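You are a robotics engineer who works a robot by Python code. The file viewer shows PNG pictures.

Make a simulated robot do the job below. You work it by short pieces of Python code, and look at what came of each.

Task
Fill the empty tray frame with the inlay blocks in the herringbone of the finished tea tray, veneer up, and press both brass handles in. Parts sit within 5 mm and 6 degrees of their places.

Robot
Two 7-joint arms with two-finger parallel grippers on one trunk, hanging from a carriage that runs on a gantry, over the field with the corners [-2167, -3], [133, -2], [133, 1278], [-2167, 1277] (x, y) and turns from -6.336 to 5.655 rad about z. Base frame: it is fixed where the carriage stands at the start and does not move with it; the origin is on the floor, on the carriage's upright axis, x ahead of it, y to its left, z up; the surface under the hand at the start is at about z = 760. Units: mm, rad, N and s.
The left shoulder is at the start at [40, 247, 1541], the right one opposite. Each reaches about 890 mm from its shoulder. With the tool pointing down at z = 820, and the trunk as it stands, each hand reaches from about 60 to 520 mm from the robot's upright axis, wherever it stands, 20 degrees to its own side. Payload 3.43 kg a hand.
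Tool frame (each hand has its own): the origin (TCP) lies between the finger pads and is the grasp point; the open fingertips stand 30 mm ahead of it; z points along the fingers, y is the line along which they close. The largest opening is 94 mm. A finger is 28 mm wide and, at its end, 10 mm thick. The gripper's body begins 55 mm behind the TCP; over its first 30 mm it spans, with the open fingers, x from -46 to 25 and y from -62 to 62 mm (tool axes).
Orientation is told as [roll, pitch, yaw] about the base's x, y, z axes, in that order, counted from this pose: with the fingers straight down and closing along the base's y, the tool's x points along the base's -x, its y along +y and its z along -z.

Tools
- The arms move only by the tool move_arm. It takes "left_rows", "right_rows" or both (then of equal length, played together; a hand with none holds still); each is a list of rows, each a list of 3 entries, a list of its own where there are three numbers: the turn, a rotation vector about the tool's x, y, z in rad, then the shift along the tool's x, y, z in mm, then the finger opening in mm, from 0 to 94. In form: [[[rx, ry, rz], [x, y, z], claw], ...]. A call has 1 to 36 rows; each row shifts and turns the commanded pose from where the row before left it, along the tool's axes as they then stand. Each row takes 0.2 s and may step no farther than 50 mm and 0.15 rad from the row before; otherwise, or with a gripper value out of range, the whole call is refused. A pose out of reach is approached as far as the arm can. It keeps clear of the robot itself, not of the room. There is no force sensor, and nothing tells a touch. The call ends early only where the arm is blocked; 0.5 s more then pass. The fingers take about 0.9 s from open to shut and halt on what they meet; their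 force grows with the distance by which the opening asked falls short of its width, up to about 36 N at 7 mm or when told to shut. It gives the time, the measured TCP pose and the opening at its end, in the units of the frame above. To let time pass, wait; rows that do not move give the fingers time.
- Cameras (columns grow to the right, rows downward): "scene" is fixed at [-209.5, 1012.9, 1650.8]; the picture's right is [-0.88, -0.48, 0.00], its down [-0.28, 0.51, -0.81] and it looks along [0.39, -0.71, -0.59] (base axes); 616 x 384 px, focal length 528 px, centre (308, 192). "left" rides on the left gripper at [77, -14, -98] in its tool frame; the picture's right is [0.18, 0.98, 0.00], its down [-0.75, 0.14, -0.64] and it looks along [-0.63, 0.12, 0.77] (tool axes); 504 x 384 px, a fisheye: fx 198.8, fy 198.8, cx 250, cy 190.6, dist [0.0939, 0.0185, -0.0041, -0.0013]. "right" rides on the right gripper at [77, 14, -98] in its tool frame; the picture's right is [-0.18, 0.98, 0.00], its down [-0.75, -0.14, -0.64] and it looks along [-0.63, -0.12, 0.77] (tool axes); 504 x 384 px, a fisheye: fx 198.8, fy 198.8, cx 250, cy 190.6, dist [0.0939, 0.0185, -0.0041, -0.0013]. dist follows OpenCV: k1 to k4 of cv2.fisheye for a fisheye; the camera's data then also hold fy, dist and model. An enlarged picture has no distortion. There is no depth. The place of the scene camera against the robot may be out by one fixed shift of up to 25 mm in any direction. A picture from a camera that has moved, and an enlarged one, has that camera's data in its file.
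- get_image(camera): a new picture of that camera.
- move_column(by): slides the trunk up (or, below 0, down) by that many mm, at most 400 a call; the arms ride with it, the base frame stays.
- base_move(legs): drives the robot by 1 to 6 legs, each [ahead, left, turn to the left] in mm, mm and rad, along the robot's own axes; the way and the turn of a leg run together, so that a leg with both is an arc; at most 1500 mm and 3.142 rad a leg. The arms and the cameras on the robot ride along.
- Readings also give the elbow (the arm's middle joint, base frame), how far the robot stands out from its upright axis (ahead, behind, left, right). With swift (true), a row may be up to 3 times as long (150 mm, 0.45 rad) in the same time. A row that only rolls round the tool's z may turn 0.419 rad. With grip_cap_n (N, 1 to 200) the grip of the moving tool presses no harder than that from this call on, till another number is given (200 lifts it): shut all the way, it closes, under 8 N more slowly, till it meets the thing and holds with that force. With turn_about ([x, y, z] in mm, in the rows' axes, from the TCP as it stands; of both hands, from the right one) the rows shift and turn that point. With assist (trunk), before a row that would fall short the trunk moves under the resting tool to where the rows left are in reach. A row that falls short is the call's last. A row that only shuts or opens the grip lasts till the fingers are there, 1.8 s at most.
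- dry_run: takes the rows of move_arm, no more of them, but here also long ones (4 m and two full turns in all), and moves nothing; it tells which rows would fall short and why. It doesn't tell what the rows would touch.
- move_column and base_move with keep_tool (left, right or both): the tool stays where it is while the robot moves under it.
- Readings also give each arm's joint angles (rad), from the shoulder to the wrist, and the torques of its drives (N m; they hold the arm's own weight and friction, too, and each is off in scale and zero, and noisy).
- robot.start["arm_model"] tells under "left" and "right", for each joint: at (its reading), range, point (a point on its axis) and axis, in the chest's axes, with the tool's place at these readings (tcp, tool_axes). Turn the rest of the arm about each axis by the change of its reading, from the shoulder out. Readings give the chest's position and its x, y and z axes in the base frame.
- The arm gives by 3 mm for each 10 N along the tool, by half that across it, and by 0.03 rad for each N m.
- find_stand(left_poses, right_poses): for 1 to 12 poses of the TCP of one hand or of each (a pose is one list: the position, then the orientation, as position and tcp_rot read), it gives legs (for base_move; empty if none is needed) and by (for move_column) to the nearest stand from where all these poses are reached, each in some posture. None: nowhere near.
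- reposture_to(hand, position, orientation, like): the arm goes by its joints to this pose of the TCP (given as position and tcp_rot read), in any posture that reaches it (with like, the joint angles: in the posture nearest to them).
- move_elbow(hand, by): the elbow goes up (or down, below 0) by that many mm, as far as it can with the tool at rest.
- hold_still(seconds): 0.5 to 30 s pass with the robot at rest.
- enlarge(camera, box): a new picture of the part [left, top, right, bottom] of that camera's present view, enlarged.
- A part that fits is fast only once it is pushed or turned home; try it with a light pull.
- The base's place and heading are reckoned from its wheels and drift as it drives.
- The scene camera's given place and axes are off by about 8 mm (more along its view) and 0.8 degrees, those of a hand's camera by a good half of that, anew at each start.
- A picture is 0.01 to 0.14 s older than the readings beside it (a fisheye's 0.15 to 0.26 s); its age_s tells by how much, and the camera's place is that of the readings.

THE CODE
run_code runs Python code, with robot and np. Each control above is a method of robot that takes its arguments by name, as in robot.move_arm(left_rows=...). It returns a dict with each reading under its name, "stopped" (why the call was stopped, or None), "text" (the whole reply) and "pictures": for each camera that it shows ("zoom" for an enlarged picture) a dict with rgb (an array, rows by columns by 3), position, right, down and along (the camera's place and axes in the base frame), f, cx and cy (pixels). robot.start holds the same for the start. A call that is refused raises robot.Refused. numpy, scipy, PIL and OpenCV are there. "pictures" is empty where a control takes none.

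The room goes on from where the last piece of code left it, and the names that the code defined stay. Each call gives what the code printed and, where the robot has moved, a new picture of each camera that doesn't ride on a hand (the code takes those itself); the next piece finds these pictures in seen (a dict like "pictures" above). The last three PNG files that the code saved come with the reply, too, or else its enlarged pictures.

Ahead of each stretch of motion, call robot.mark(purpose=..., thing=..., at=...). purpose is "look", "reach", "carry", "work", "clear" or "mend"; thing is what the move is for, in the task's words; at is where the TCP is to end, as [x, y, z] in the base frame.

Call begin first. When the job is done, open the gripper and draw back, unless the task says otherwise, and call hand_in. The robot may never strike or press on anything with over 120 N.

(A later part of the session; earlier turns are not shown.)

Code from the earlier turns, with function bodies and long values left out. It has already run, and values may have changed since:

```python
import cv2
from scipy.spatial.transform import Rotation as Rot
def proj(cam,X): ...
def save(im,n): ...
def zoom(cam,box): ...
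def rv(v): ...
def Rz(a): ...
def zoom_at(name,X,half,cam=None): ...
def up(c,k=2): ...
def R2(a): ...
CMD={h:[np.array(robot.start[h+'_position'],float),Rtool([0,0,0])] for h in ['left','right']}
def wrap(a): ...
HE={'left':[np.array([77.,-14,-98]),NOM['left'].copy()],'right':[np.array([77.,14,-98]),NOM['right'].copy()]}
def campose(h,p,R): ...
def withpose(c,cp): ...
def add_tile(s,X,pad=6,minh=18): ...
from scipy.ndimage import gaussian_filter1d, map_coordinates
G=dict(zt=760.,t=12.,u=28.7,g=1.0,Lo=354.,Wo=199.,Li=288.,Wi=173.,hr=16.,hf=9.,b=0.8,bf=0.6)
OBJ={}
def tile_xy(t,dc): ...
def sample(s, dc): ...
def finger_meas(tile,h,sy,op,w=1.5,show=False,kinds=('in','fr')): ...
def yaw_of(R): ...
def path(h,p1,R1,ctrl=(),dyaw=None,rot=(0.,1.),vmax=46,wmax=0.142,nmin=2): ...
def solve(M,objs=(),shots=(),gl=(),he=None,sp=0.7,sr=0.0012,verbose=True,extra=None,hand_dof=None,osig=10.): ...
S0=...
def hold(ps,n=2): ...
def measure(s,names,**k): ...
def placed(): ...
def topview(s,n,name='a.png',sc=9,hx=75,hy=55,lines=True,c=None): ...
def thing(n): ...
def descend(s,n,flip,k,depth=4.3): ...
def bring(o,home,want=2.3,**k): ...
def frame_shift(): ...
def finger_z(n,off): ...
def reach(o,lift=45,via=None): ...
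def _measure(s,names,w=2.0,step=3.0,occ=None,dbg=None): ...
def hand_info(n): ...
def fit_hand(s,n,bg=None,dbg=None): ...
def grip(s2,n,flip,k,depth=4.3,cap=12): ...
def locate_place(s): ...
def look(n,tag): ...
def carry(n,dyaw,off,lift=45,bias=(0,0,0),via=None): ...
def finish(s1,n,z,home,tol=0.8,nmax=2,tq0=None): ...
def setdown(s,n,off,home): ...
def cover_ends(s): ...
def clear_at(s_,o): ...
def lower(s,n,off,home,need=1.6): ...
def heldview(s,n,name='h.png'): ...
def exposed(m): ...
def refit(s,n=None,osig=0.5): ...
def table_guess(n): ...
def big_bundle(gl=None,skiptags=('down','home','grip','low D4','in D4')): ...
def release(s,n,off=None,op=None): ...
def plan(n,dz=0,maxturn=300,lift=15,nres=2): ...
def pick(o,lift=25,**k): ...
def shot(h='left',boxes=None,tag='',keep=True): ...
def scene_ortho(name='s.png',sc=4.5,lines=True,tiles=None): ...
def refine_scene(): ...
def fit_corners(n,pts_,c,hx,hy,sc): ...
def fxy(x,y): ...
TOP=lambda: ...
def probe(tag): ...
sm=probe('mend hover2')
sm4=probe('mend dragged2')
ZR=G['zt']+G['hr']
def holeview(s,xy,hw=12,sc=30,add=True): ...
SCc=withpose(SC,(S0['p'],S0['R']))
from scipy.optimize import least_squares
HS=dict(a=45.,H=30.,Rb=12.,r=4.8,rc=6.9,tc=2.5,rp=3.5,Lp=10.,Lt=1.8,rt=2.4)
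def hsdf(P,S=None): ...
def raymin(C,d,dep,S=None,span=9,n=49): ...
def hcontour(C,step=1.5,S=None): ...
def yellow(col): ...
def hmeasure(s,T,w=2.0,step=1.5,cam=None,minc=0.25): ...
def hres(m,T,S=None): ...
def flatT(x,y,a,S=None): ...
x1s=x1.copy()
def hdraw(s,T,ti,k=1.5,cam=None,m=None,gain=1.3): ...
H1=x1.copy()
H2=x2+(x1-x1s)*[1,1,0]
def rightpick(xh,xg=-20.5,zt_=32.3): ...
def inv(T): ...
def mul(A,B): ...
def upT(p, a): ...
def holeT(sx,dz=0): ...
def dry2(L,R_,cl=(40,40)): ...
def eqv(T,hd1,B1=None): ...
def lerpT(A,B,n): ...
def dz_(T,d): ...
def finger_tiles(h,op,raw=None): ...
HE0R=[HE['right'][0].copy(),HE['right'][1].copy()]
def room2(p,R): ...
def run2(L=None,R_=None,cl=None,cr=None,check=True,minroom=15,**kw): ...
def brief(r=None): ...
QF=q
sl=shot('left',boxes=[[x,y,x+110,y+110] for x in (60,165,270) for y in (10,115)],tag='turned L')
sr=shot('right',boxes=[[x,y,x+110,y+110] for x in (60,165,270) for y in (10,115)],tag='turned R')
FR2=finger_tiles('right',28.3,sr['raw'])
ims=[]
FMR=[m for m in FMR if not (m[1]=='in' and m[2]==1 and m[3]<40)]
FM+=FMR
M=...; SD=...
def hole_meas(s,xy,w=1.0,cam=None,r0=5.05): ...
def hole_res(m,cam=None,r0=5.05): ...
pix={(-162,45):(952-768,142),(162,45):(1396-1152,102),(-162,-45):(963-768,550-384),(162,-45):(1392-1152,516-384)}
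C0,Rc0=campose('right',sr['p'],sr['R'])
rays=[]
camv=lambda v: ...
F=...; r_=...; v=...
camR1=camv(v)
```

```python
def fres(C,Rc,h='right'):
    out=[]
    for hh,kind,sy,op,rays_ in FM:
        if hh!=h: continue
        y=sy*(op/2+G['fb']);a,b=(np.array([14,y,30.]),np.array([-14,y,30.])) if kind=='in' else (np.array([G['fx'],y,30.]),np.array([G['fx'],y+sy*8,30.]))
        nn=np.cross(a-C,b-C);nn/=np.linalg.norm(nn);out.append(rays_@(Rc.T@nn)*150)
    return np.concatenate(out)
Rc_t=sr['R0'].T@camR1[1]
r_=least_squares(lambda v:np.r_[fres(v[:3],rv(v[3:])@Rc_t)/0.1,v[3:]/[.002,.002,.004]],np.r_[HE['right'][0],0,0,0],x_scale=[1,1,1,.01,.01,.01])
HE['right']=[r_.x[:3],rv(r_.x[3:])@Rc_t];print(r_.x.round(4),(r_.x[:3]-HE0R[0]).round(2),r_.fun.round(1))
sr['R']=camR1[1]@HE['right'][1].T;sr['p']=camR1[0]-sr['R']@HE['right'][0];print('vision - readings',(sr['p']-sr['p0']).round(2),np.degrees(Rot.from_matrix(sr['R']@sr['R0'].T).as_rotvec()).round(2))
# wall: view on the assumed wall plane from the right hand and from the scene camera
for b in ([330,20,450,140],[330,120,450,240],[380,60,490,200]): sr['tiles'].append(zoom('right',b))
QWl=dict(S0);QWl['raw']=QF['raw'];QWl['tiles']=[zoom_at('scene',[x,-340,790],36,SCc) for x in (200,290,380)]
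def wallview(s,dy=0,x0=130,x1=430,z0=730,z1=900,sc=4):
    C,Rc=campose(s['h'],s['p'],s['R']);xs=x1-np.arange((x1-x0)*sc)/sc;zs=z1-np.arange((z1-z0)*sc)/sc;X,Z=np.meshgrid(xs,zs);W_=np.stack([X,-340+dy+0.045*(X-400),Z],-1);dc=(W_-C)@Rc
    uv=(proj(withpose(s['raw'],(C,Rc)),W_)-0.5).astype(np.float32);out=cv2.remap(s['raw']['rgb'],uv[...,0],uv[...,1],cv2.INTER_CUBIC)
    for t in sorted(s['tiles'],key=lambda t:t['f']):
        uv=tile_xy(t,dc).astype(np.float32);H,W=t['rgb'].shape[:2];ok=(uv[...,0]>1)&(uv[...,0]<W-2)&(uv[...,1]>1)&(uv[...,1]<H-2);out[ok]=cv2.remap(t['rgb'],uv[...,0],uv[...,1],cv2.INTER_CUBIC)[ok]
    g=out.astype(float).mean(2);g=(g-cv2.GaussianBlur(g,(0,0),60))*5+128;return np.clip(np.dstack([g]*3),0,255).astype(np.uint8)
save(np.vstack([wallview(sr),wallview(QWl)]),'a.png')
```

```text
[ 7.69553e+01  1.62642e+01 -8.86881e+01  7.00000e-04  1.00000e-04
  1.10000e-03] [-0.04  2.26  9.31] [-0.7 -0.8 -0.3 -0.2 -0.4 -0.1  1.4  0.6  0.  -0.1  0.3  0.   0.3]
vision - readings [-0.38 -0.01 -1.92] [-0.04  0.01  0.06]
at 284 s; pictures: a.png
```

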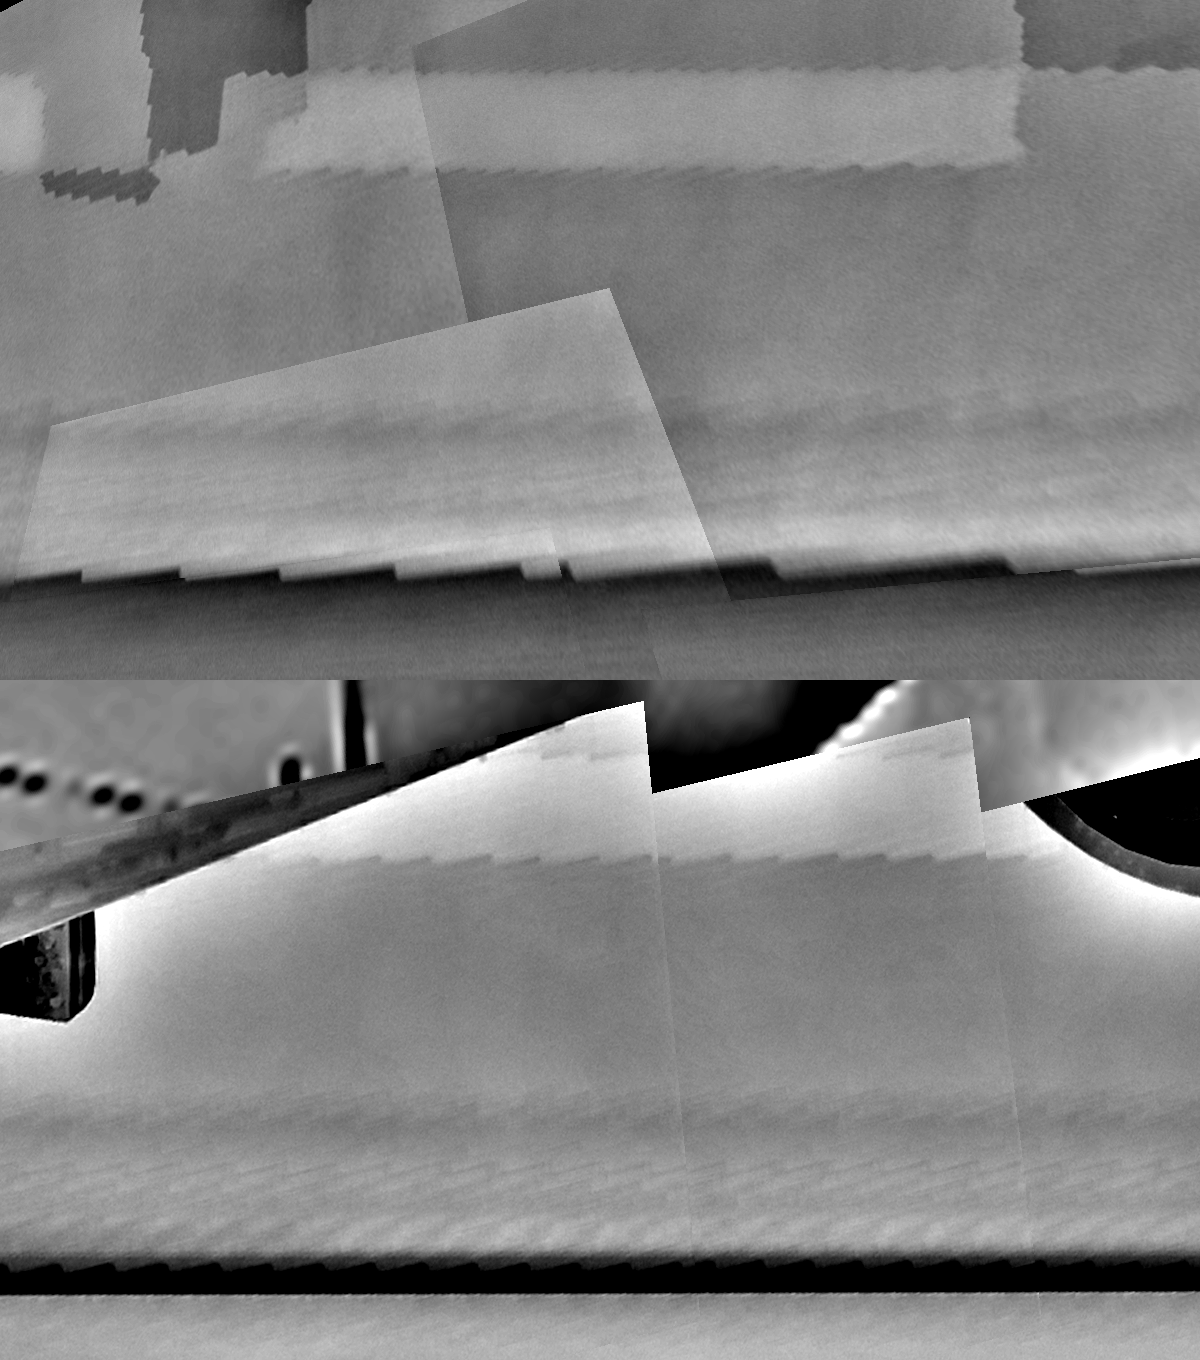

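```python
H1=H1+[-0.1,-0.2,0.0007];H2=H2+[0,0.1,-0.0008]
def handle_tiles(s,T,parts=((-50,-20),(-20,15),(15,52))):
    for a,b in parts:
        X=np.array([[x,y,z] for x in(a,b) for y in(-7,7) for z in(-7,43)],float)@T[1].T+T[0]
        try: add_tile(s,X,pad=3,minh=14)
        except robot.Refused as e: print('refused',e)
def loc_by(s,Ts,holes=(),ws=(2.5,1.2,0.8),sp=(2,2,2),sr_=(0.0015,0.0015,0.004),keep=None):
    v=np.r_[s['p']-s['p0'],Rot.from_matrix(s['R']@s['R0'].T).as_rotvec()]
    def ap(v): s['p']=s['p0']+v[:3];s['R']=rv(v[3:])@s['R0']
    for w in ws:
        mh=[hmeasure(s,T,w) for T in Ts];mo=[m for m in [hole_meas(s,xy,min(w,1.)) for xy in holes] if m]
        def F(u):
            ap(u);return np.concatenate([hres(m,T)/0.3 for m,T in zip(mh,Ts) if len(m['dc'])]+[hole_res(m)/0.3 for m in mo]+[u[:3]/sp,u[3:]/sr_])
        r_=least_squares(F,v,loss='soft_l1',x_scale=[1,1,1,.01,.01,.01]);v=r_.x;ap(v)
    s['sd']=np.sqrt(np.diag(np.linalg.inv(r_.jac.T@r_.jac)));s['mh']=mh
    print(s['tag'],'vs readings',v[:3].round(2),np.degrees(v[3:]).round(2),'vs cmd',(s['p']-s['cmd'][0]).round(2),'sd',s['sd'][:3].round(2),'med',(0.3*np.median(np.abs(r_.fun))).round(3),[len(m['dc']) for m in mh+mo])
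P1=rightpick(H1,zt_=32.1)
robot.mark(purpose='reach',thing='first brass handle',at=P1[0].tolist())
ph=P1[0]+[0,0,22]+[0.4,0,1.5]
run2(R_=hold(path('right',ph,P1[1],ctrl=[ph+[0,0,50]]),2),cr=28);brief()
s=shot('right',tag='hover h1');handle_tiles(s,flatT(*H1));loc_by(s,[flatT(*H1)])
print('tool err',(s['R'].T@(s['p']-P1[0])).round(2),np.degrees(wrap(yaw_of(s['R'])-yaw_of(P1[1]))).round(2))
save(np.hstack([hdraw(s,flatT(*H1),i,1.0) for i in range(3)]),'a.png');save(up(s['raw'],1.6),'b.png')
```

```text
{'t': 285.9, 'left_position': [547.7, -28.3, 945.5], 'left_tcp_rot': [-0.001, 0.0, -2.457], 'left_gripper_width': 30.4, 'left_joint angles': [1.131, 0.211, -1.454, 1.105, -1.386, -0.387, 0.707], 'left_joint torques': [15.88, -2.6, 11.21, 0.76, 0.09, 0.09, 0.03], 'left_elbow': [575.2, 250.8, 1266.8], 'right_position': [403.6, -118.2, 814.3], 'right_tcp_rot': [0.004, 0.003, 3.096], 'right_gripper_width': 28.3, 'right_joint angles': [0.223, -0.166, -0.309, 1.159, 0.534, -1.396, 2.239], 'right_joint torques': [13.98, -4.04, -2.5, 10.04, -0.06, 0.27, 0.02], 'right_elbow': [105.8, 49.5, 1090.8], 'robot x, y, heading': [125.4, 277.3, -0.763], 'chest position': [124.8, 278.7, 1409.1]}
hover h1 vs readings [-1.11 -0.49 -1.61] [-0.01  0.04  0.01] vs cmd [ 0.33  0.4  -1.46] sd [0.09 0.08 0.13] med 0.04 [202]
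tool err [  0.75  -0.35 -22.04] 0.01
at 286 s; pictures: scene, a.png, b.png
```

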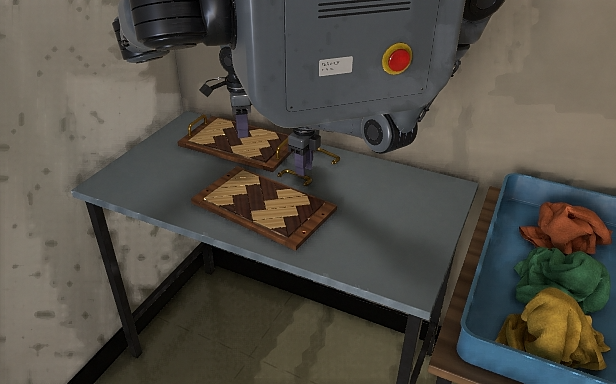

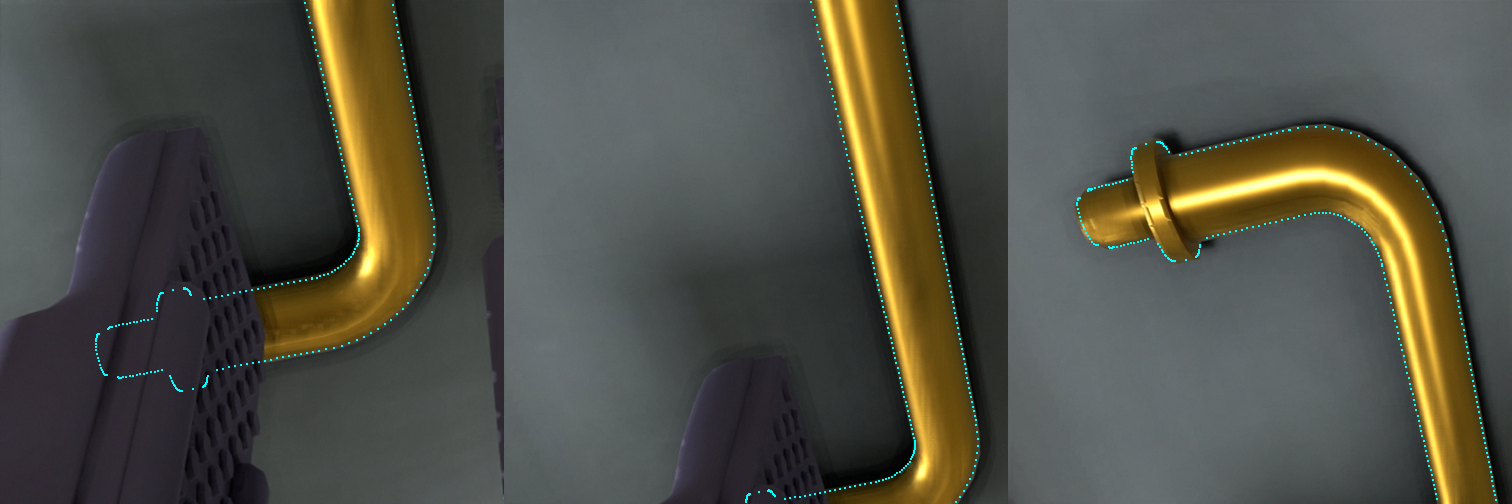

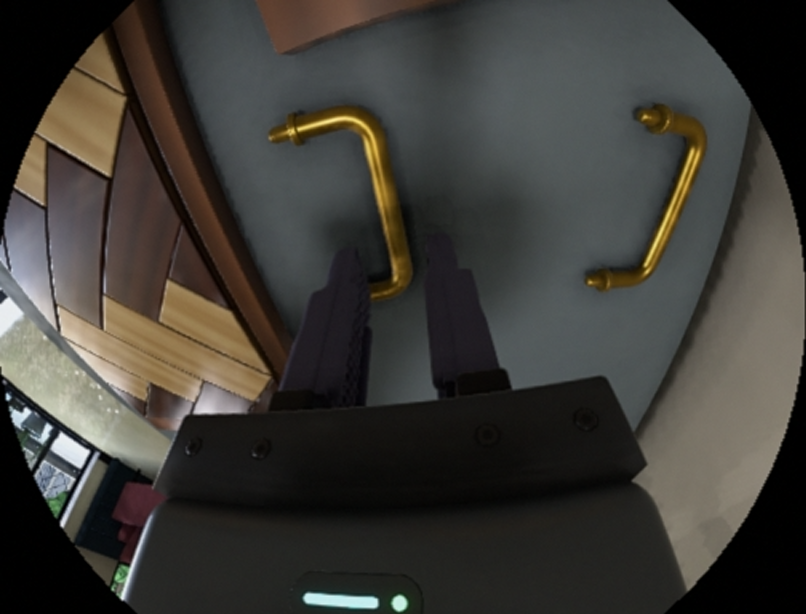

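```python
def servo(h,s,T,vmax=11,nh=2,ctrl=True,turn=True,**k):
    pc=s['cmd'][0]+(T[0]-s['p']);dy=wrap(yaw_of(T[1])-yaw_of(s['R'])) if turn else 0
    Rc=Rz(dy if abs(dy)>0.004 else 0)@s['cmd'][1];dzz=CMD[h][0][2]-pc[2]
    ps=hold(path(h,pc,Rc,ctrl=[pc+[0,0,0.6*dzz]] if ctrl and dzz>4 else [],vmax=vmax),nh)
    return run2(**{('L' if h=='left' else 'R_'):ps},**k)
servo('right',s,dz_(P1,0.3));brief()
s2=shot('right',tag='at h1');handle_tiles(s2,flatT(*H1));loc_by(s2,[flatT(*H1)])
print('tool err',(s2['R'].T@(s2['p']-P1[0])).round(2),'TCP over table',round(s2['p'][2]-G['zt'],2))
save(np.hstack([hdraw(s2,flatT(*H1),i,1.0) for i in range(3)]),'a.png')
z_=zoom_at('scene',[402,-120,768],11,SCc);save(up(z_,1.5),'b.png')
```

```text
{'t': 287.1, 'left_position': [547.6, -28.5, 945.6], 'left_tcp_rot': [-0.001, 0.0, -2.457], 'left_gripper_width': 30.4, 'left_joint angles': [1.131, 0.211, -1.452, 1.107, -1.388, -0.387, 0.707], 'left_joint torques': [16.45, -2.86, 11.74, 0.73, 0.08, 0.09, 0.01], 'left_elbow': [572.5, 250.9, 1268.7], 'right_position': [402.3, -120.0, 793.0], 'right_tcp_rot': [0.004, 0.003, 3.096], 'right_gripper_width': 28.3, 'right_joint angles': [0.23, -0.175, -0.269, 1.087, 0.457, -1.33, 2.285], 'right_joint torques': [13.82, -4.2, -2.65, 9.7, -0.13, 0.15, -0.01], 'right_elbow': [105.0, 46.9, 1093.7], 'robot x, y, heading': [125.4, 277.3, -0.763], 'chest position': [124.7, 278.6, 1408.9]}
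at h1 vs readings [-0.34  0.14 -0.9 ] [-0.    0.03 -0.05] vs cmd [-0.15  0.23 -0.78] sd [0.07 0.06 0.12] med 0.032 [183]
tool err [-0.47  0.19 -0.99] TCP over table 33.08
at 287 s; pictures: scene, a.png, b.png
```

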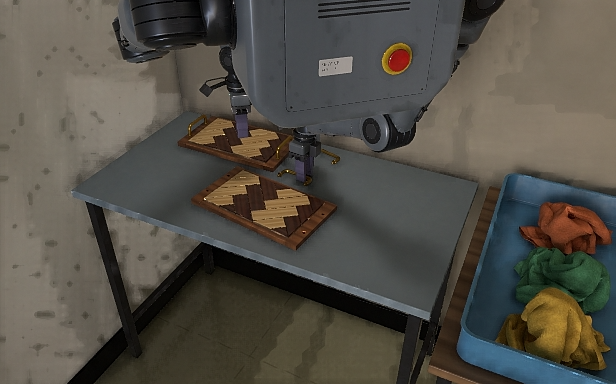

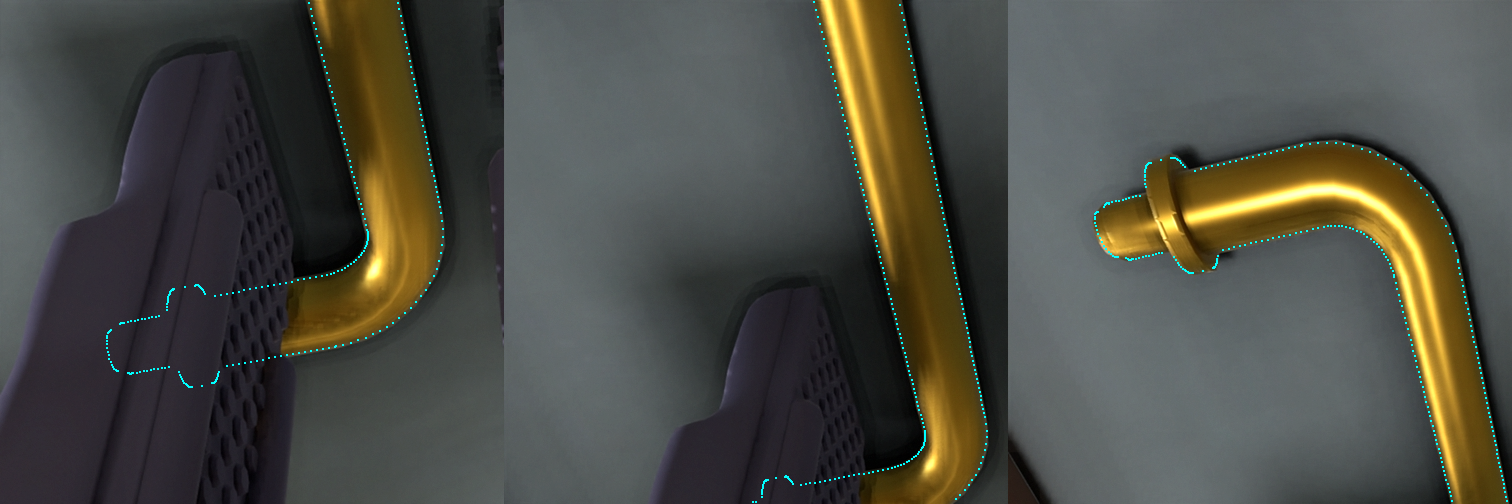

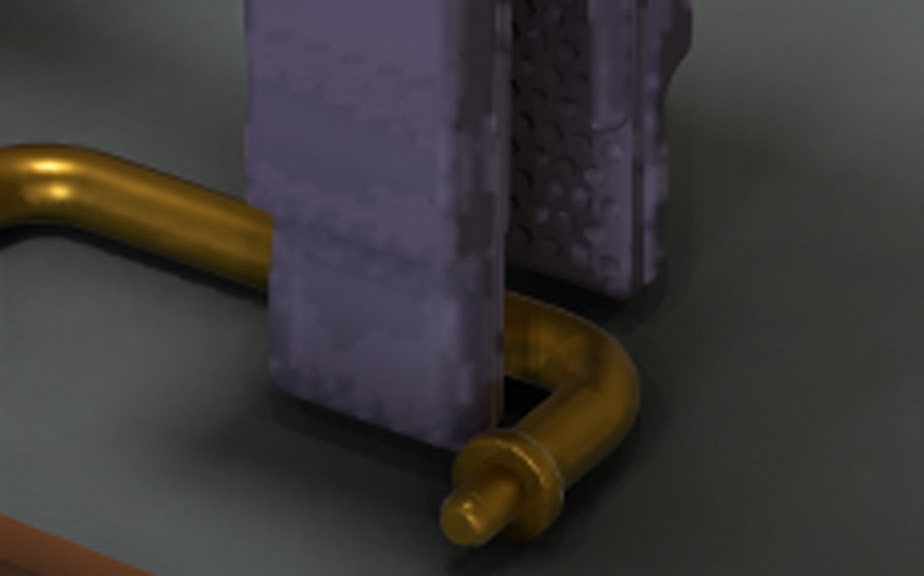

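```python
Cs,Rs=campose('scene',S0['p'],S0['R'])
for uv in [(520,267),(570,283),(622,299)]:
    dc=np.array([((uv[0]+0.5)/1.5-z_['cx'])/z_['f'],((uv[1]+0.5)/1.5-z_['cy'])/z_['f'],1]);d=Rs@dc
    nrm=s2['R'][:,1];P0=s2['p']+nrm*(28.3/2+G['fb'])+np.r_[(x1s-H1)[:2],0];X=Cs+d*((P0-Cs)@nrm)/(d@nrm);print((s2['R'].T@(X-s2['p'])).round(2),round(X[2]-G['zt'],2))
```

```text
[ 1.02 14.19 30.08] 3.06
[-6.17 14.19 29.9 ] 3.23
[-13.63  14.19  29.62] 3.49
at 287 s; pictures: none, as the robot has not moved
```

```python
p0,Ra=CMD['right'];pc=p0+[0,0,-1.8]
run2(R_=[(pc,Ra)]*2,cr=28,check=False)
r=run2(R_=[(pc,Ra)],cr=0,check=False,grip_cap_n=30);brief()
s3=shot('right',tag='grip h1');handle_tiles(s3,flatT(*H1))
def fit_inhand(s,Th,ws=(2.,1.0,0.7),sig=(3,0.5,3,0.15,0.1,0.03),v=True):
    h=s['h'];cam=HE[h];u=np.zeros(6);f=lambda u:(Th[0]+u[:3],rv(u[3:])@Th[1])
    for w in ws:
        m=hmeasure(s,f(u),w,cam=cam);r_=least_squares(lambda u:np.r_[hres(m,f(u))/0.3,u/sig],u,loss='soft_l1',x_scale=[1,1,1,.02,.02,.02]);u=r_.x
    T=f(u);sd=np.sqrt(np.diag(np.linalg.inv(r_.jac.T@r_.jac)))
    if v: print(s['tag'],'in hand',T[0].round(2),'moved',u[:3].round(2),np.degrees(u[3:]).round(2),'sd',sd[:3].round(2),np.degrees(sd[3:]).round(2),'med',(0.3*np.median(np.abs(r_.fun))).round(3),len(m['dc']))
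    return T
Th=mul(inv((s2['p']+[0,0,-1.5],s2['R'])),flatT(*H1));INR=fit_inhand(s3,Th)
save(np.hstack([hdraw(s3,INR,i,1.0,cam=HE['right']) for i in range(3)]),'a.png')
z_=zoom_at('scene',[412,-120,768],16,SCc);save(up(z_,1.5),'b.png')
```

```text
{'t': 289.1, 'left_position': [547.6, -28.5, 945.6], 'left_tcp_rot': [-0.001, 0.0, -2.457], 'left_gripper_width': 30.4, 'left_joint angles': [1.131, 0.211, -1.452, 1.107, -1.388, -0.387, 0.707], 'left_joint torques': [16.02, -2.77, 11.16, 0.77, 0.05, 0.04, 0.04], 'left_elbow': [572.5, 250.9, 1268.7], 'right_position': [401.8, -120.4, 790.4], 'right_tcp_rot': [0.004, 0.001, 3.096], 'right_gripper_width': 9.1, 'right_joint angles': [0.234, -0.178, -0.267, 1.075, 0.456, -1.323, 2.286], 'right_joint torques': [14.36, -4.41, -2.58, 9.57, -0.08, 0.16, 0.07], 'right_elbow': [110.3, 48.7, 1090.1], 'robot x, y, heading': [125.4, 277.3, -0.763], 'chest position': [124.7, 278.6, 1408.9]}
grip h1 in hand [20.92  0.11 26.05] moved [ 0.01  0.41 -0.91] [0.5  0.22 0.06] sd [0.06 0.07 0.39] [0.66 0.23 0.08] med 0.042 165
at 289 s; pictures: scene, a.png, b.png
```

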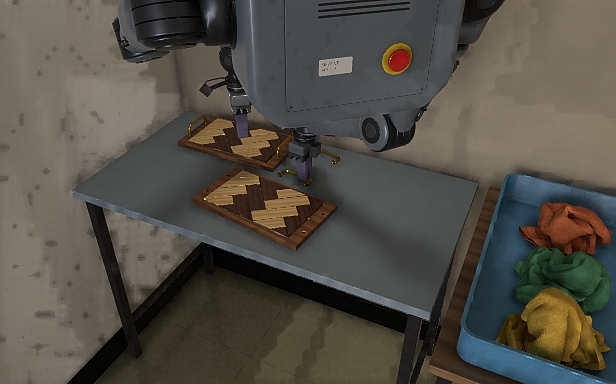

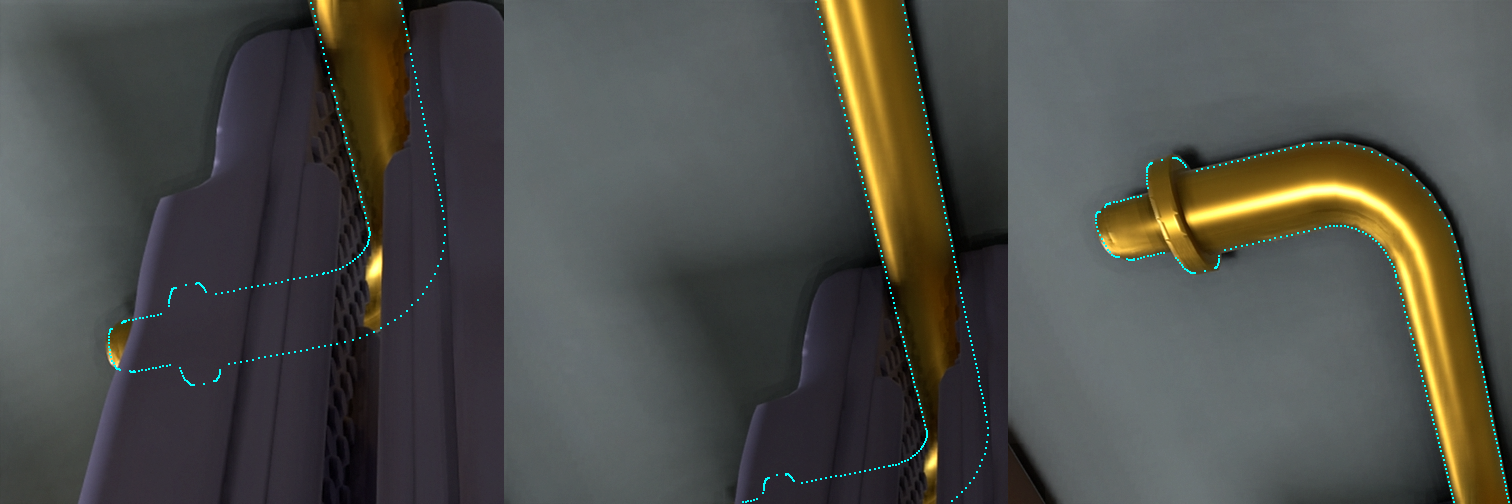

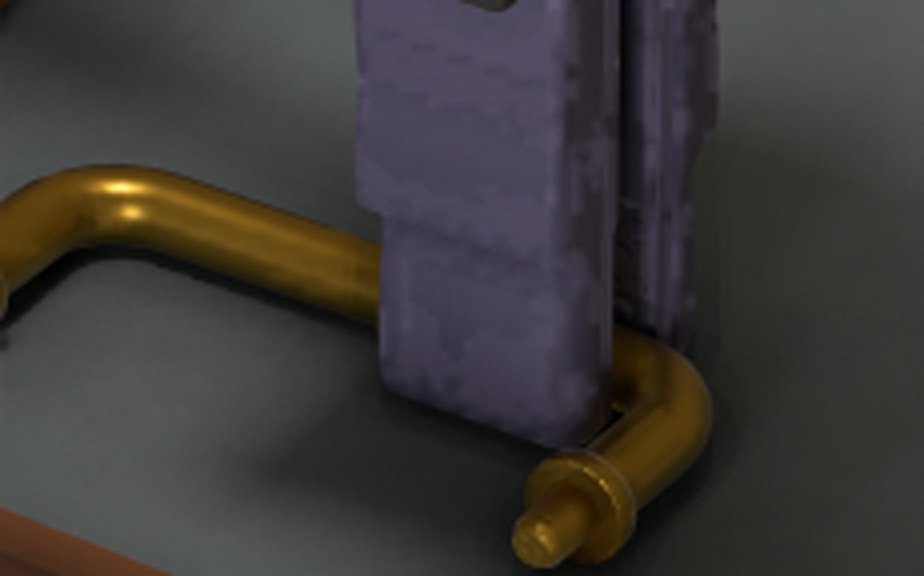

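```python
def bear(R): return np.arctan2(R[1,0],R[0,0])
def path2(h,T1,ctrl=(),rot=(0.,1.),vmax=46,wmax=0.135,T0=None,dyaw=None):
    from scipy.special import comb
    p0,Ra=T0 or CMD[h];p1,R1=T1;C=np.array([p0]+list(ctrl)+[p1],float);k=len(C)-1
    d0=wrap(bear(R1)-bear(Ra));dyaw=d0 if dyaw is None else dyaw+wrap(d0-dyaw);w=Rot.from_matrix((Rz(dyaw)@Ra).T@R1).as_rotvec()
    ss=np.linspace(0,1,400);B=np.array([comb(k,i)*ss**i*(1-ss)**(k-i) for i in range(k+1)]).T@C
    L=np.r_[0,np.cumsum(np.linalg.norm(np.diff(B,axis=0),axis=1))];q=np.clip((L/L[-1]-rot[0])/(rot[1]-rot[0]),0,1);q=0.6*q+0.4*q*q*(3-2*q)
    Rs=[Rz(dyaw*a)@Ra@rv(w*a) for a in q];da=np.array([np.linalg.norm(Rot.from_matrix(a.T@b).as_rotvec()) for a,b in zip(Rs,Rs[1:])])
    e=np.minimum(L[1:],L[-1]-L[:-1]);dt=np.maximum(np.diff(L)/np.minimum(vmax,9+0.7*e),da/wmax)+1e-9;T=np.r_[0,np.cumsum(dt)];n=int(np.ceil(T[-1]));out=[]
    for t in np.arange(1,n+1)/n*T[-1]:
        a=np.interp(t,T,q);out.append((np.array([np.interp(t,T,B[:,j]) for j in range(3)]),Rz(dyaw*a)@Ra@rv(w*a)))
    return out
def boxes(h,op):
    s_=1 if h=='right' else -1;o=op/2
    return [((-15,o,15),(15,o+11,32)),((-15,-o-11,15),(15,-o,32)),((-16,o-3,-55),(16,o+17,15)),((-16,-o-17,-55),(16,-o+3,15)),((-46,-52,-130),(27,52,-52)),((55,14*s_-30,-135),(108,14*s_+30,-78)),((-50,-50,-245),(50,50,-130))]
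def cloud(bs,st=6):
    o=[]
    for a,b in bs:
        g=np.meshgrid(*[np.linspace(a[i],b[i],max(2,int((b[i]-a[i])/st)+1)) for i in range(3)]);o.append(np.stack(g,-1).reshape(-1,3))
    return np.vstack(o)
def bdist(P,T,bs):
    Q=(P-T[0])@T[1];return min(np.linalg.norm(np.maximum(np.maximum(np.array(a)-Q,Q-np.array(b)),0),axis=1).min() for a,b in bs)
HPT=np.array([[x,0,0] for x in range(-45,46,5)]+[[sx*45,0,z] for sx in(-1,1) for z in range(0,43,3)],float)
def obst(P):   # clearance above table, trays and standing handles
    f=OBJ['frame']['pose'];q=(P[:,:2]-f[:2])@R2(f[2]);top=np.full(len(P),G['zt']);top[(np.abs(q[:,0])<184)&(np.abs(q[:,1])<109)]=782
    top[(P[:,0]>485)&(P[:,1]<-72)]=782;top[(np.abs(P[:,0]-514)<22)&(P[:,1]<-115)&(P[:,1]>-250)]=814
    for sx in STAND: top[(np.abs(q[:,0]-162*sx)<18)&(np.abs(q[:,1])<62)]=814
    return (P[:,2]-top).min()
STAND=[]
def audit(L,R_,opl,opr,held=None):
    n=max(len(L),len(R_));L=L+[L[-1]]*(n-len(L));R_=R_+[R_[-1]]*(n-len(R_));cl=cloud(boxes('left',opl),8);cr=cloud(boxes('right',opr),8);o=[]
    for A,B in zip(L,R_):
        Pl=cl@A[1].T+A[0];Pr=cr@B[1].T+B[0];row=[bdist(Pl,B,boxes('right',opr)),obst(Pl),obst(Pr)]
        if held:
            T=mul(A if held[0]=='left' else B,held[1]);Ph=HPT@T[1].T+T[0];row+=[obst(Ph)-4.7,bdist(Ph,B if held[0]=='left' else A,boxes('right' if held[0]=='left' else 'left',opr if held[0]=='left' else opl))-4.7]
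        o.append(row)
    for nm,c_ in zip(['hands','left-room','right-room','handle-room','handle-other hand'],np.array(o).T): print('%18s'%nm,c_.round().astype(int).tolist())
LG=(np.array([14.,0,-22.]),np.eye(3))
HT=upT((470,0,872),np.radians(70));RP=mul(HT,inv(INR));LP=mul(HT,LG);p0=CMD['right'][0]
R_=path2('right',RP,ctrl=[p0+[0,0,45],p0+[0,0,70],RP[0]+[-15,-35,0]],rot=(0.1,0.97))
Lm=path2('left',dz_(LP,32),ctrl=[LP[0]+[10,0,62]])
L=[tuple(CMD['left'])]*(len(R_)-len(Lm)+3)+Lm
print(len(R_),len(L));audit(L,R_,30,9,('right',INR));print(dry2(L,R_,(30,0)))
```

```text
18 21
             hands [55, 43, 36, 30, 19, 10, 8, 18, 25, 43, 63, 82, 88, 81, 72, 58, 42, 29, 22, 12, 4]
         left-room [132, 132, 132, 132, 132, 132, 132, 132, 132, 132, 132, 132, 132, 132, 132, 133, 134, 134, 131, 121, 112]
        right-room [12, 25, 34, 42, 48, 53, 58, 62, 66, 69, 64, 60, 55, 49, 44, 39, 31, 20, 20, 20, 20]
       handle-room [14, 28, 34, 39, 42, 45, 24, 25, 26, 28, 29, 30, 32, 34, 36, 39, 42, 43, 43, 43, 43]
 handle-other hand [150, 140, 135, 130, 125, 118, 109, 100, 91, 83, 75, 69, 64, 61, 60, 56, 47, 40, 36, 28, 22]
every row is in reach
at 289 s; pictures: scene
```

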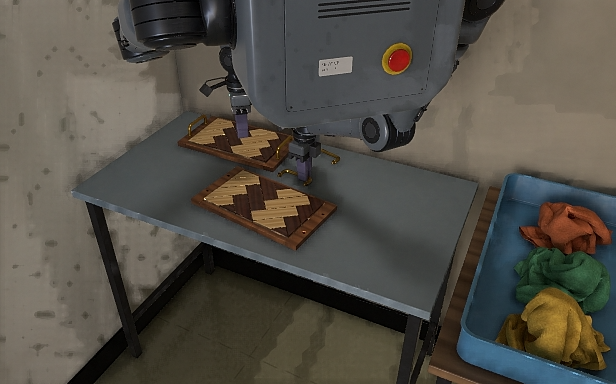

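```python
HT=upT((462,2,884),np.radians(70));RP=mul(HT,inv(INR));LP=mul(HT,LG);p0=CMD['right'][0]
R_=path2('right',RP,ctrl=[p0+[0,0,40],p0+[-25,10,70],RP[0]+[-70,-35,0]],rot=(0.1,0.97))
Lm=path2('left',dz_(LP,40),ctrl=[LP[0]+[15,0,60]])
L=[tuple(CMD['left'])]*(len(R_)-len(Lm)+2)+Lm
print(len(R_),len(L));audit(L,R_,30,9,('right',INR));print(dry2(L,R_,(30,0)))
```

```text
18 20
             hands [56, 45, 41, 33, 24, 15, 13, 33, 52, 67, 85, 102, 106, 96, 79, 57, 36, 24, 18, 10]
         left-room [132, 132, 132, 132, 132, 132, 132, 132, 132, 132, 132, 132, 132, 132, 134, 138, 141, 142, 139, 132]
        right-room [12, 27, 36, 44, 51, 57, 62, 67, 72, 72, 64, 66, 65, 60, 55, 51, 43, 33, 33, 33]
       handle-room [14, 29, 36, 41, 45, 26, 28, 31, 33, 35, 38, 40, 43, 45, 48, 51, 54, 55, 55, 55]
 handle-other hand [150, 140, 135, 132, 130, 124, 116, 108, 100, 93, 87, 82, 78, 75, 67, 54, 41, 35, 32, 29]
every row is in reach
at 289 s; pictures: scene
```

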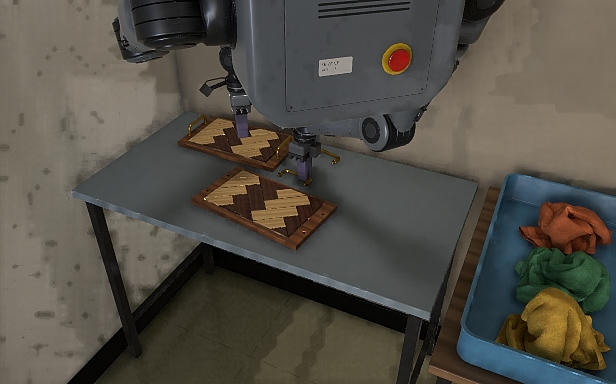

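```python
def bez(T0,T1,ctrl,n):
    from scipy.special import comb
    C=np.array([T0[0]]+list(ctrl)+[T1[0]],float);k=len(C)-1;t=np.arange(1,n+1)/n;t=0.5*t+0.5*t*t*(3-2*t);B=np.array([comb(k,i)*t**i*(1-t)**(k-i) for i in range(k+1)]).T@C
    w=Rot.from_matrix(T0[1].T@T1[1]).as_rotvec();return [(b,T0[1]@rv(w*a)) for b,a in zip(B,t)]
l0=CMD['left'][0]
L=bez(CMD['left'],dz_(LP,40),[l0+[25,50,10],LP[0]+[85,30,62],LP[0]+[20,8,62]],20)
audit(L,R_,30,9,('right',INR))
robot.mark(purpose='carry',thing='first brass handle',at=RP[0].tolist())
r=run2(hold(L,2),R_,cl=30,cr=0);brief()
sa=shot('right',tag='pass R');handle_tiles(sa,mul((sa['p'],sa['R']),INR));INR2=fit_inhand(sa,INR)
sb=shot('left',tag='pass L');Tw=mul((sa['p'],sa['R']),INR2);handle_tiles(sb,Tw)
Tl=mul(inv((sb['p'],sb['R'])),Tw);print('predicted in left',Tl[0].round(2))
save(np.hstack([up(sa['raw'],1.5),up(sb['raw'],1.5)]),'a.png')
save(np.vstack([np.hstack([hdraw(sa,INR2,i,1.0,cam=HE['right']) for i in range(3)]),np.hstack([hdraw(sb,Tl,i,1.0,cam=HE['left']) for i in range(3)])]),'b.png')
```

```text
hands [61, 55, 53, 49, 47, 43, 36, 31, 42, 50, 53, 61, 71, 79, 65, 47, 29, 17, 13, 10]
         left-room [133, 134, 136, 138, 140, 142, 144, 146, 147, 148, 149, 149, 148, 147, 145, 142, 140, 137, 134, 132]
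        right-room [12, 27, 36, 44, 51, 57, 62, 67, 72, 72, 64, 66, 65, 60, 55, 51, 43, 33, 33, 33]
       handle-room [14, 29, 36, 41, 45, 26, 28, 31, 33, 35, 38, 40, 43, 45, 48, 51, 54, 55, 55, 55]
 handle-other hand [154, 149, 149, 151, 152, 152, 149, 140, 130, 117, 103, 88, 73, 59, 47, 41, 35, 32, 30, 29]
{'t': 293.7, 'left_position': [466.8, 14.9, 946.1], 'left_tcp_rot': [-0.004, -0.001, -1.922], 'left_gripper_width': 30.4, 'left_joint angles': [1.283, 0.255, -1.801, 1.52, -1.25, -0.258, 1.662], 'left_joint torques': [15.12, -1.62, 12.86, 0.31, 0.06, 0.11, -0.04], 'left_elbow': [591.6, 253.8, 1304.7], 'right_position': [430.3, -8.6, 881.3], 'right_tcp_rot': [1.647, -0.001, -1.923], 'right_gripper_width': 9.1, 'right_joint angles': [0.284, 0.194, -1.674, 0.998, 1.232, 0.089, 2.402], 'right_joint torques': [9.34, -1.95, 0.95, 6.88, 1.6, 0.9, 0.08], 'right_elbow': [28.7, -15.6, 1079.4], 'robot x, y, heading': [125.4, 277.3, -0.763], 'chest position': [124.7, 278.6, 1408.8]}
pass R in hand [20.98  0.37 24.19] moved [ 0.07  0.26 -1.86] [-2.98  0.13  0.12] sd [0.07 0.07 0.46] [0.66 0.21 0.11] med 0.08 152
predicted in left [-12.22  -1.51  62.15]
at 294 s; pictures: scene, a.png, b.png
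```

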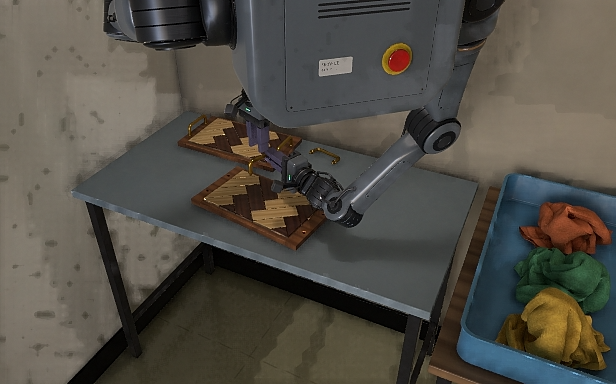

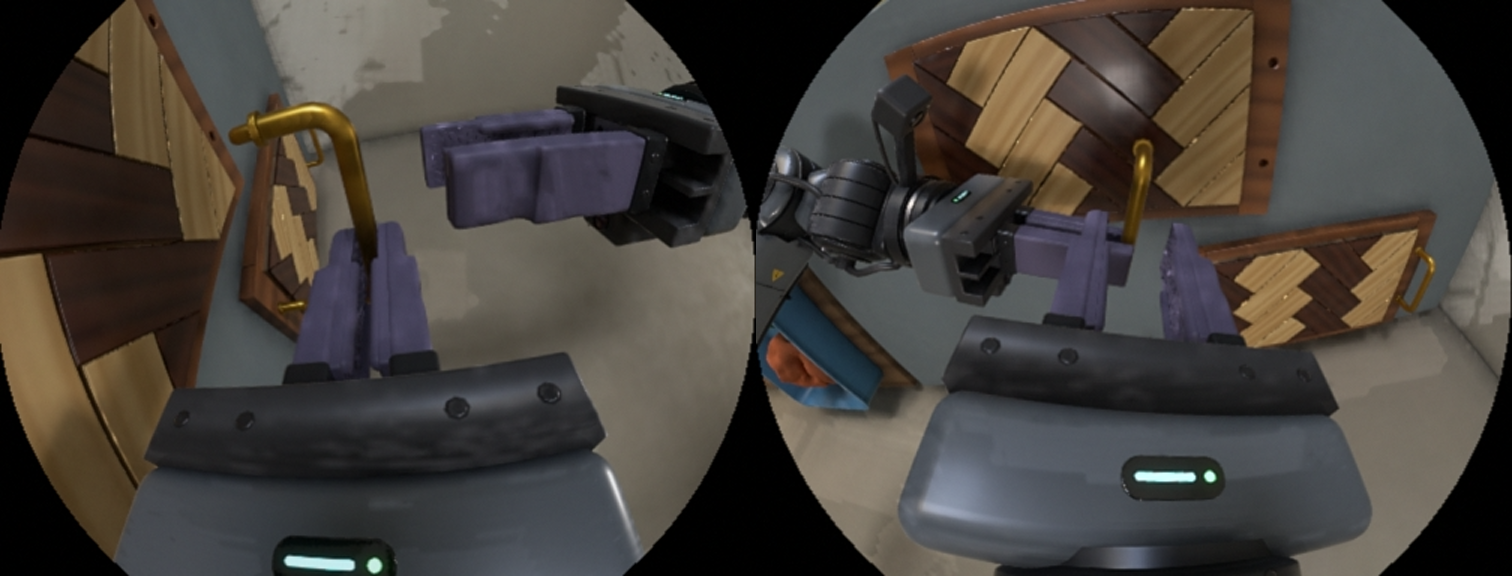

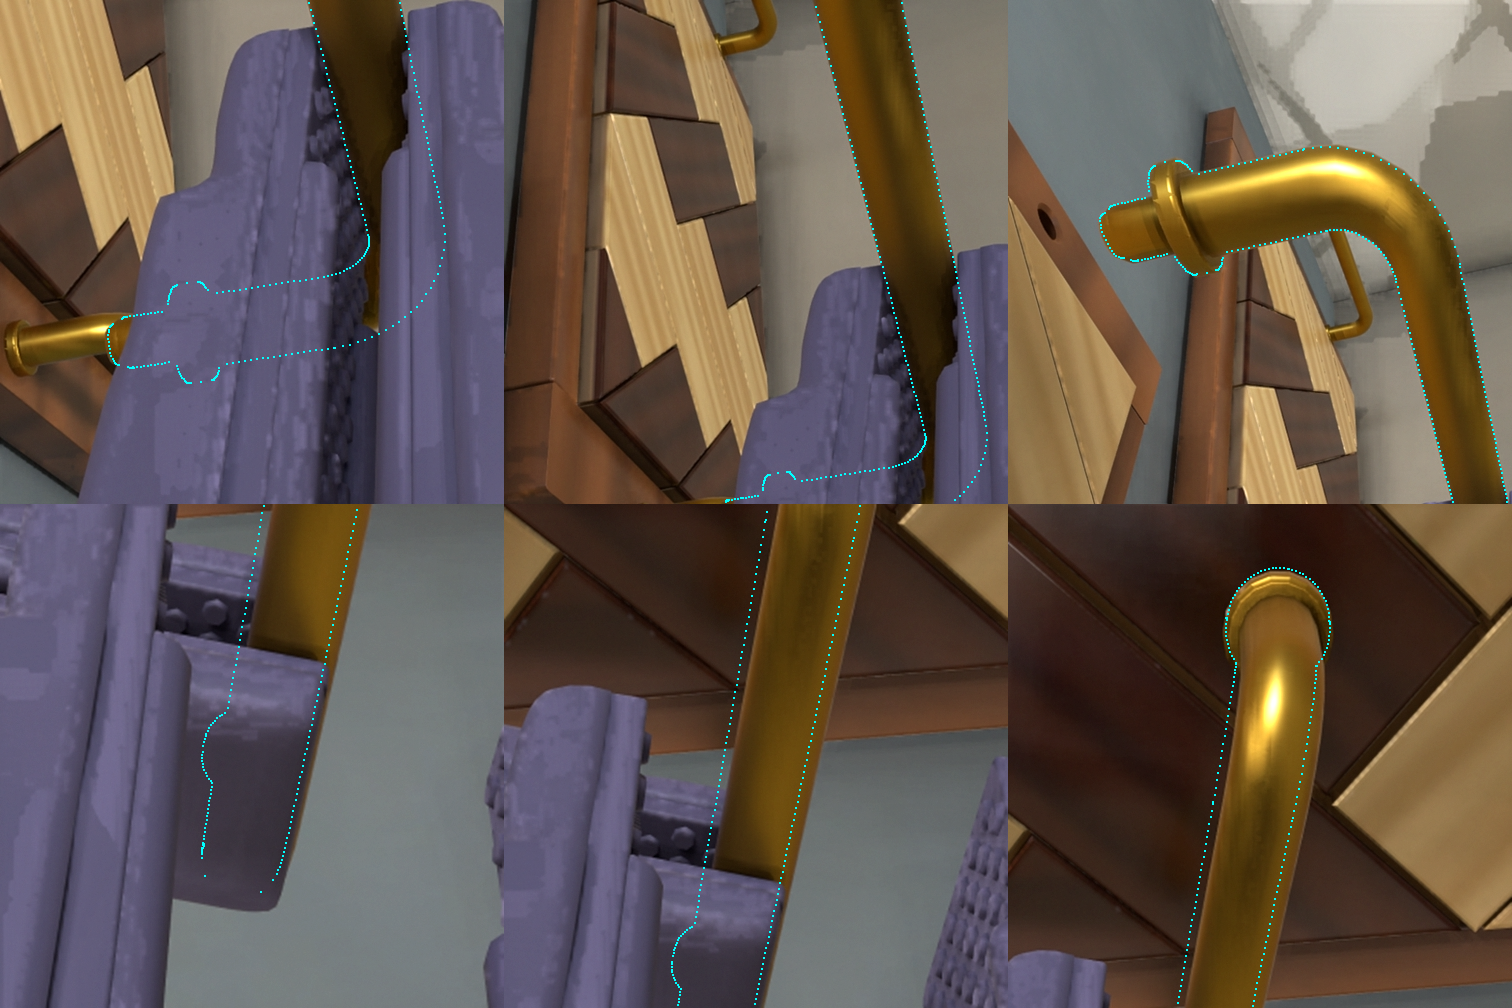

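```python
def hmeasure(s,T,w=2.0,step=1.5,cam=None,minc=0.25,mode=None):
    Cw,Rc=cam or campose(s['h'],s['p'],s['R']);t,Rh=T;C=Rh.T@(Cw-t);o=hcontour(C,step);ss=np.linspace(-w,w,61);ds=ss[1]-ss[0]
    P=o[:,None,:3]+ss[None,:,None]*o[:,None,3:6];dc=((P@Rh.T+t)-Cw)@Rc;col,res=sample(s,dc);f=yellow(col)
    pxmm=res/(2*w);sig=np.clip(0.9/np.median(pxmm[res>0]),0.08,0.5)/ds if (res>0).any() else 1;i=np.arange(len(o));k=int(np.ceil(2.5*sig))
    if (mode or HMODE)=='yellow':
        g=-gaussian_filter1d(f,sig,axis=1,order=1,mode='nearest');j=g.argmax(1)
        fin=f[i,np.clip(j-k,0,60)];fout=f[i,np.clip(j+k,0,60)];ok=(res>0)&(j>1)&(j<59)&(fin-fout>minc)&(fin>0.45)
    else:
        g=np.linalg.norm(gaussian_filter1d(np.sqrt(np.maximum(col,0)+4),sig,axis=1,order=1,mode='nearest'),axis=2)*sig*2.5;j=(g*np.exp(-0.5*(ss/w/0.9)**2)).argmax(1)
        ci,_=sample(s,((o[:,None,:3]+np.array([-2.2,-1.5,-1.0])[None,:,None]*o[:,None,3:6])@Rh.T+t-Cw)@Rc)
        ok=(res>0)&(j>1)&(j<59)&(g[i,j]>0.9)&(yellow(ci).max(1)>0.6)
    jj=np.clip(j,1,59);den=g[i,jj-1]-2*g[i,jj]+g[i,jj+1];sj=ss[jj]+ds*np.clip(np.where(den<0,0.5*(g[i,jj-1]-g[i,jj+1])/np.minimum(den,-1e-9),0),-1,1)
    X=(o[:,:3]+sj[:,None]*o[:,3:6])@Rh.T+t;d=X-Cw;dep=np.linalg.norm(d,axis=1)
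    return dict(s=s,dc=(d/dep[:,None])[ok]@Rc,dep=dep[ok],k=o[ok,6],sj=sj[ok],n=int((res>0).sum()),cam=cam)
HMODE='grad'
# true radii with the unbiased edge finder, from the views on the table
S_=dict(HS);kk=['H','Rb','r','rc','tc','rp','Lp','Lt','rt'];HS['a']=45.
hs_=[s,s2];
for it in range(2):
    Ms=[hmeasure(q_,flatT(*H1),0.6,step=0.8) for q_ in hs_+[sm,sm4]];cams=[campose(q_['h'],q_['p'],q_['R']) for q_ in hs_+[sm,sm4]]
    def F(v):
        S=dict(HS);S.update(zip(kk,v[:9]));o=[]
        for j,(m,c) in enumerate(zip(Ms,cams)):
            m['cam']=(c[0]+v[9+3*j:12+3*j],c[1]);o.append(hres(m,flatT(*H1,S),S))
        return np.r_[np.concatenate(o),0.05*(v[:9]-[HS[k] for k in kk]),0.2*v[9:]]
    r_=least_squares(F,np.r_[[HS[k] for k in kk],np.zeros(12)],loss='soft_l1',f_scale=0.06);HS.update(zip(kk,r_.x[:9]))
    print({k:round(float(v),2) for k,v in HS.items()},r_.x[9:].round(2),np.median(np.abs(r_.fun)).round(3))
INR=fit_inhand(s3,INR,ws=(0.8,0.6));INR2=fit_inhand(sa,INR,ws=(0.8,0.6))
Tl=mul(inv((sb['p'],sb['R'])),mul((sa['p'],sa['R']),INR2));Tl2=fit_inhand(sb,Tl,ws=(2.5,1.2,0.7),sig=(2,2,1.0,0.05,0.01,0.02))
print(np.degrees(Rot.from_matrix(Tl2[1]).as_rotvec()).round(2))
save(np.hstack([hdraw(sb,Tl2,i,1.0,cam=HE['left']) for i in range(3)]),'b.png')
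```

```text
{'a': 45.0, 'H': 32.1, 'Rb': 12.32, 'r': 4.86, 'rc': 6.82, 'tc': 3.34, 'rp': 3.52, 'Lp': 9.07, 'Lt': 1.74, 'rt': 2.94} [ 0.15  0.06  0.75  0.14  0.01  0.68  0.12 -0.02  0.92 -0.   -0.03  1.  ] 0.048
{'a': 45.0, 'H': 32.08, 'Rb': 12.23, 'r': 4.91, 'rc': 6.87, 'tc': 3.36, 'rp': 3.55, 'Lp': 9.13, 'Lt': 1.84, 'rt': 2.91} [ 0.18 -0.01  0.86  0.16 -0.05  0.78  0.16  0.    1.03 -0.01 -0.08  0.9 ] 0.043
grip h1 in hand [20.59  0.05 27.09] moved [-0.33 -0.06  1.04] [ 1.41 -0.27  0.25] sd [0.06 0.06 0.37] [0.61 0.2  0.09] med 0.114 180
pass R in hand [20.53 -0.16 27.34] moved [-0.06 -0.21  0.25] [-0.1  0.3  0. ] sd [0.06 0.05 0.28] [0.41 0.19 0.09] med 0.06 175
pass L in hand [-13.12  -0.42  62.1 ] moved [-0.44 -2.09 -0.33] [-1.8   0.28  0.29] sd [0.28 0.09 0.69] [0.2  0.55 0.13] med 0.063 121
[-0.55  0.56  0.23]
at 294 s; pictures: b.png
```

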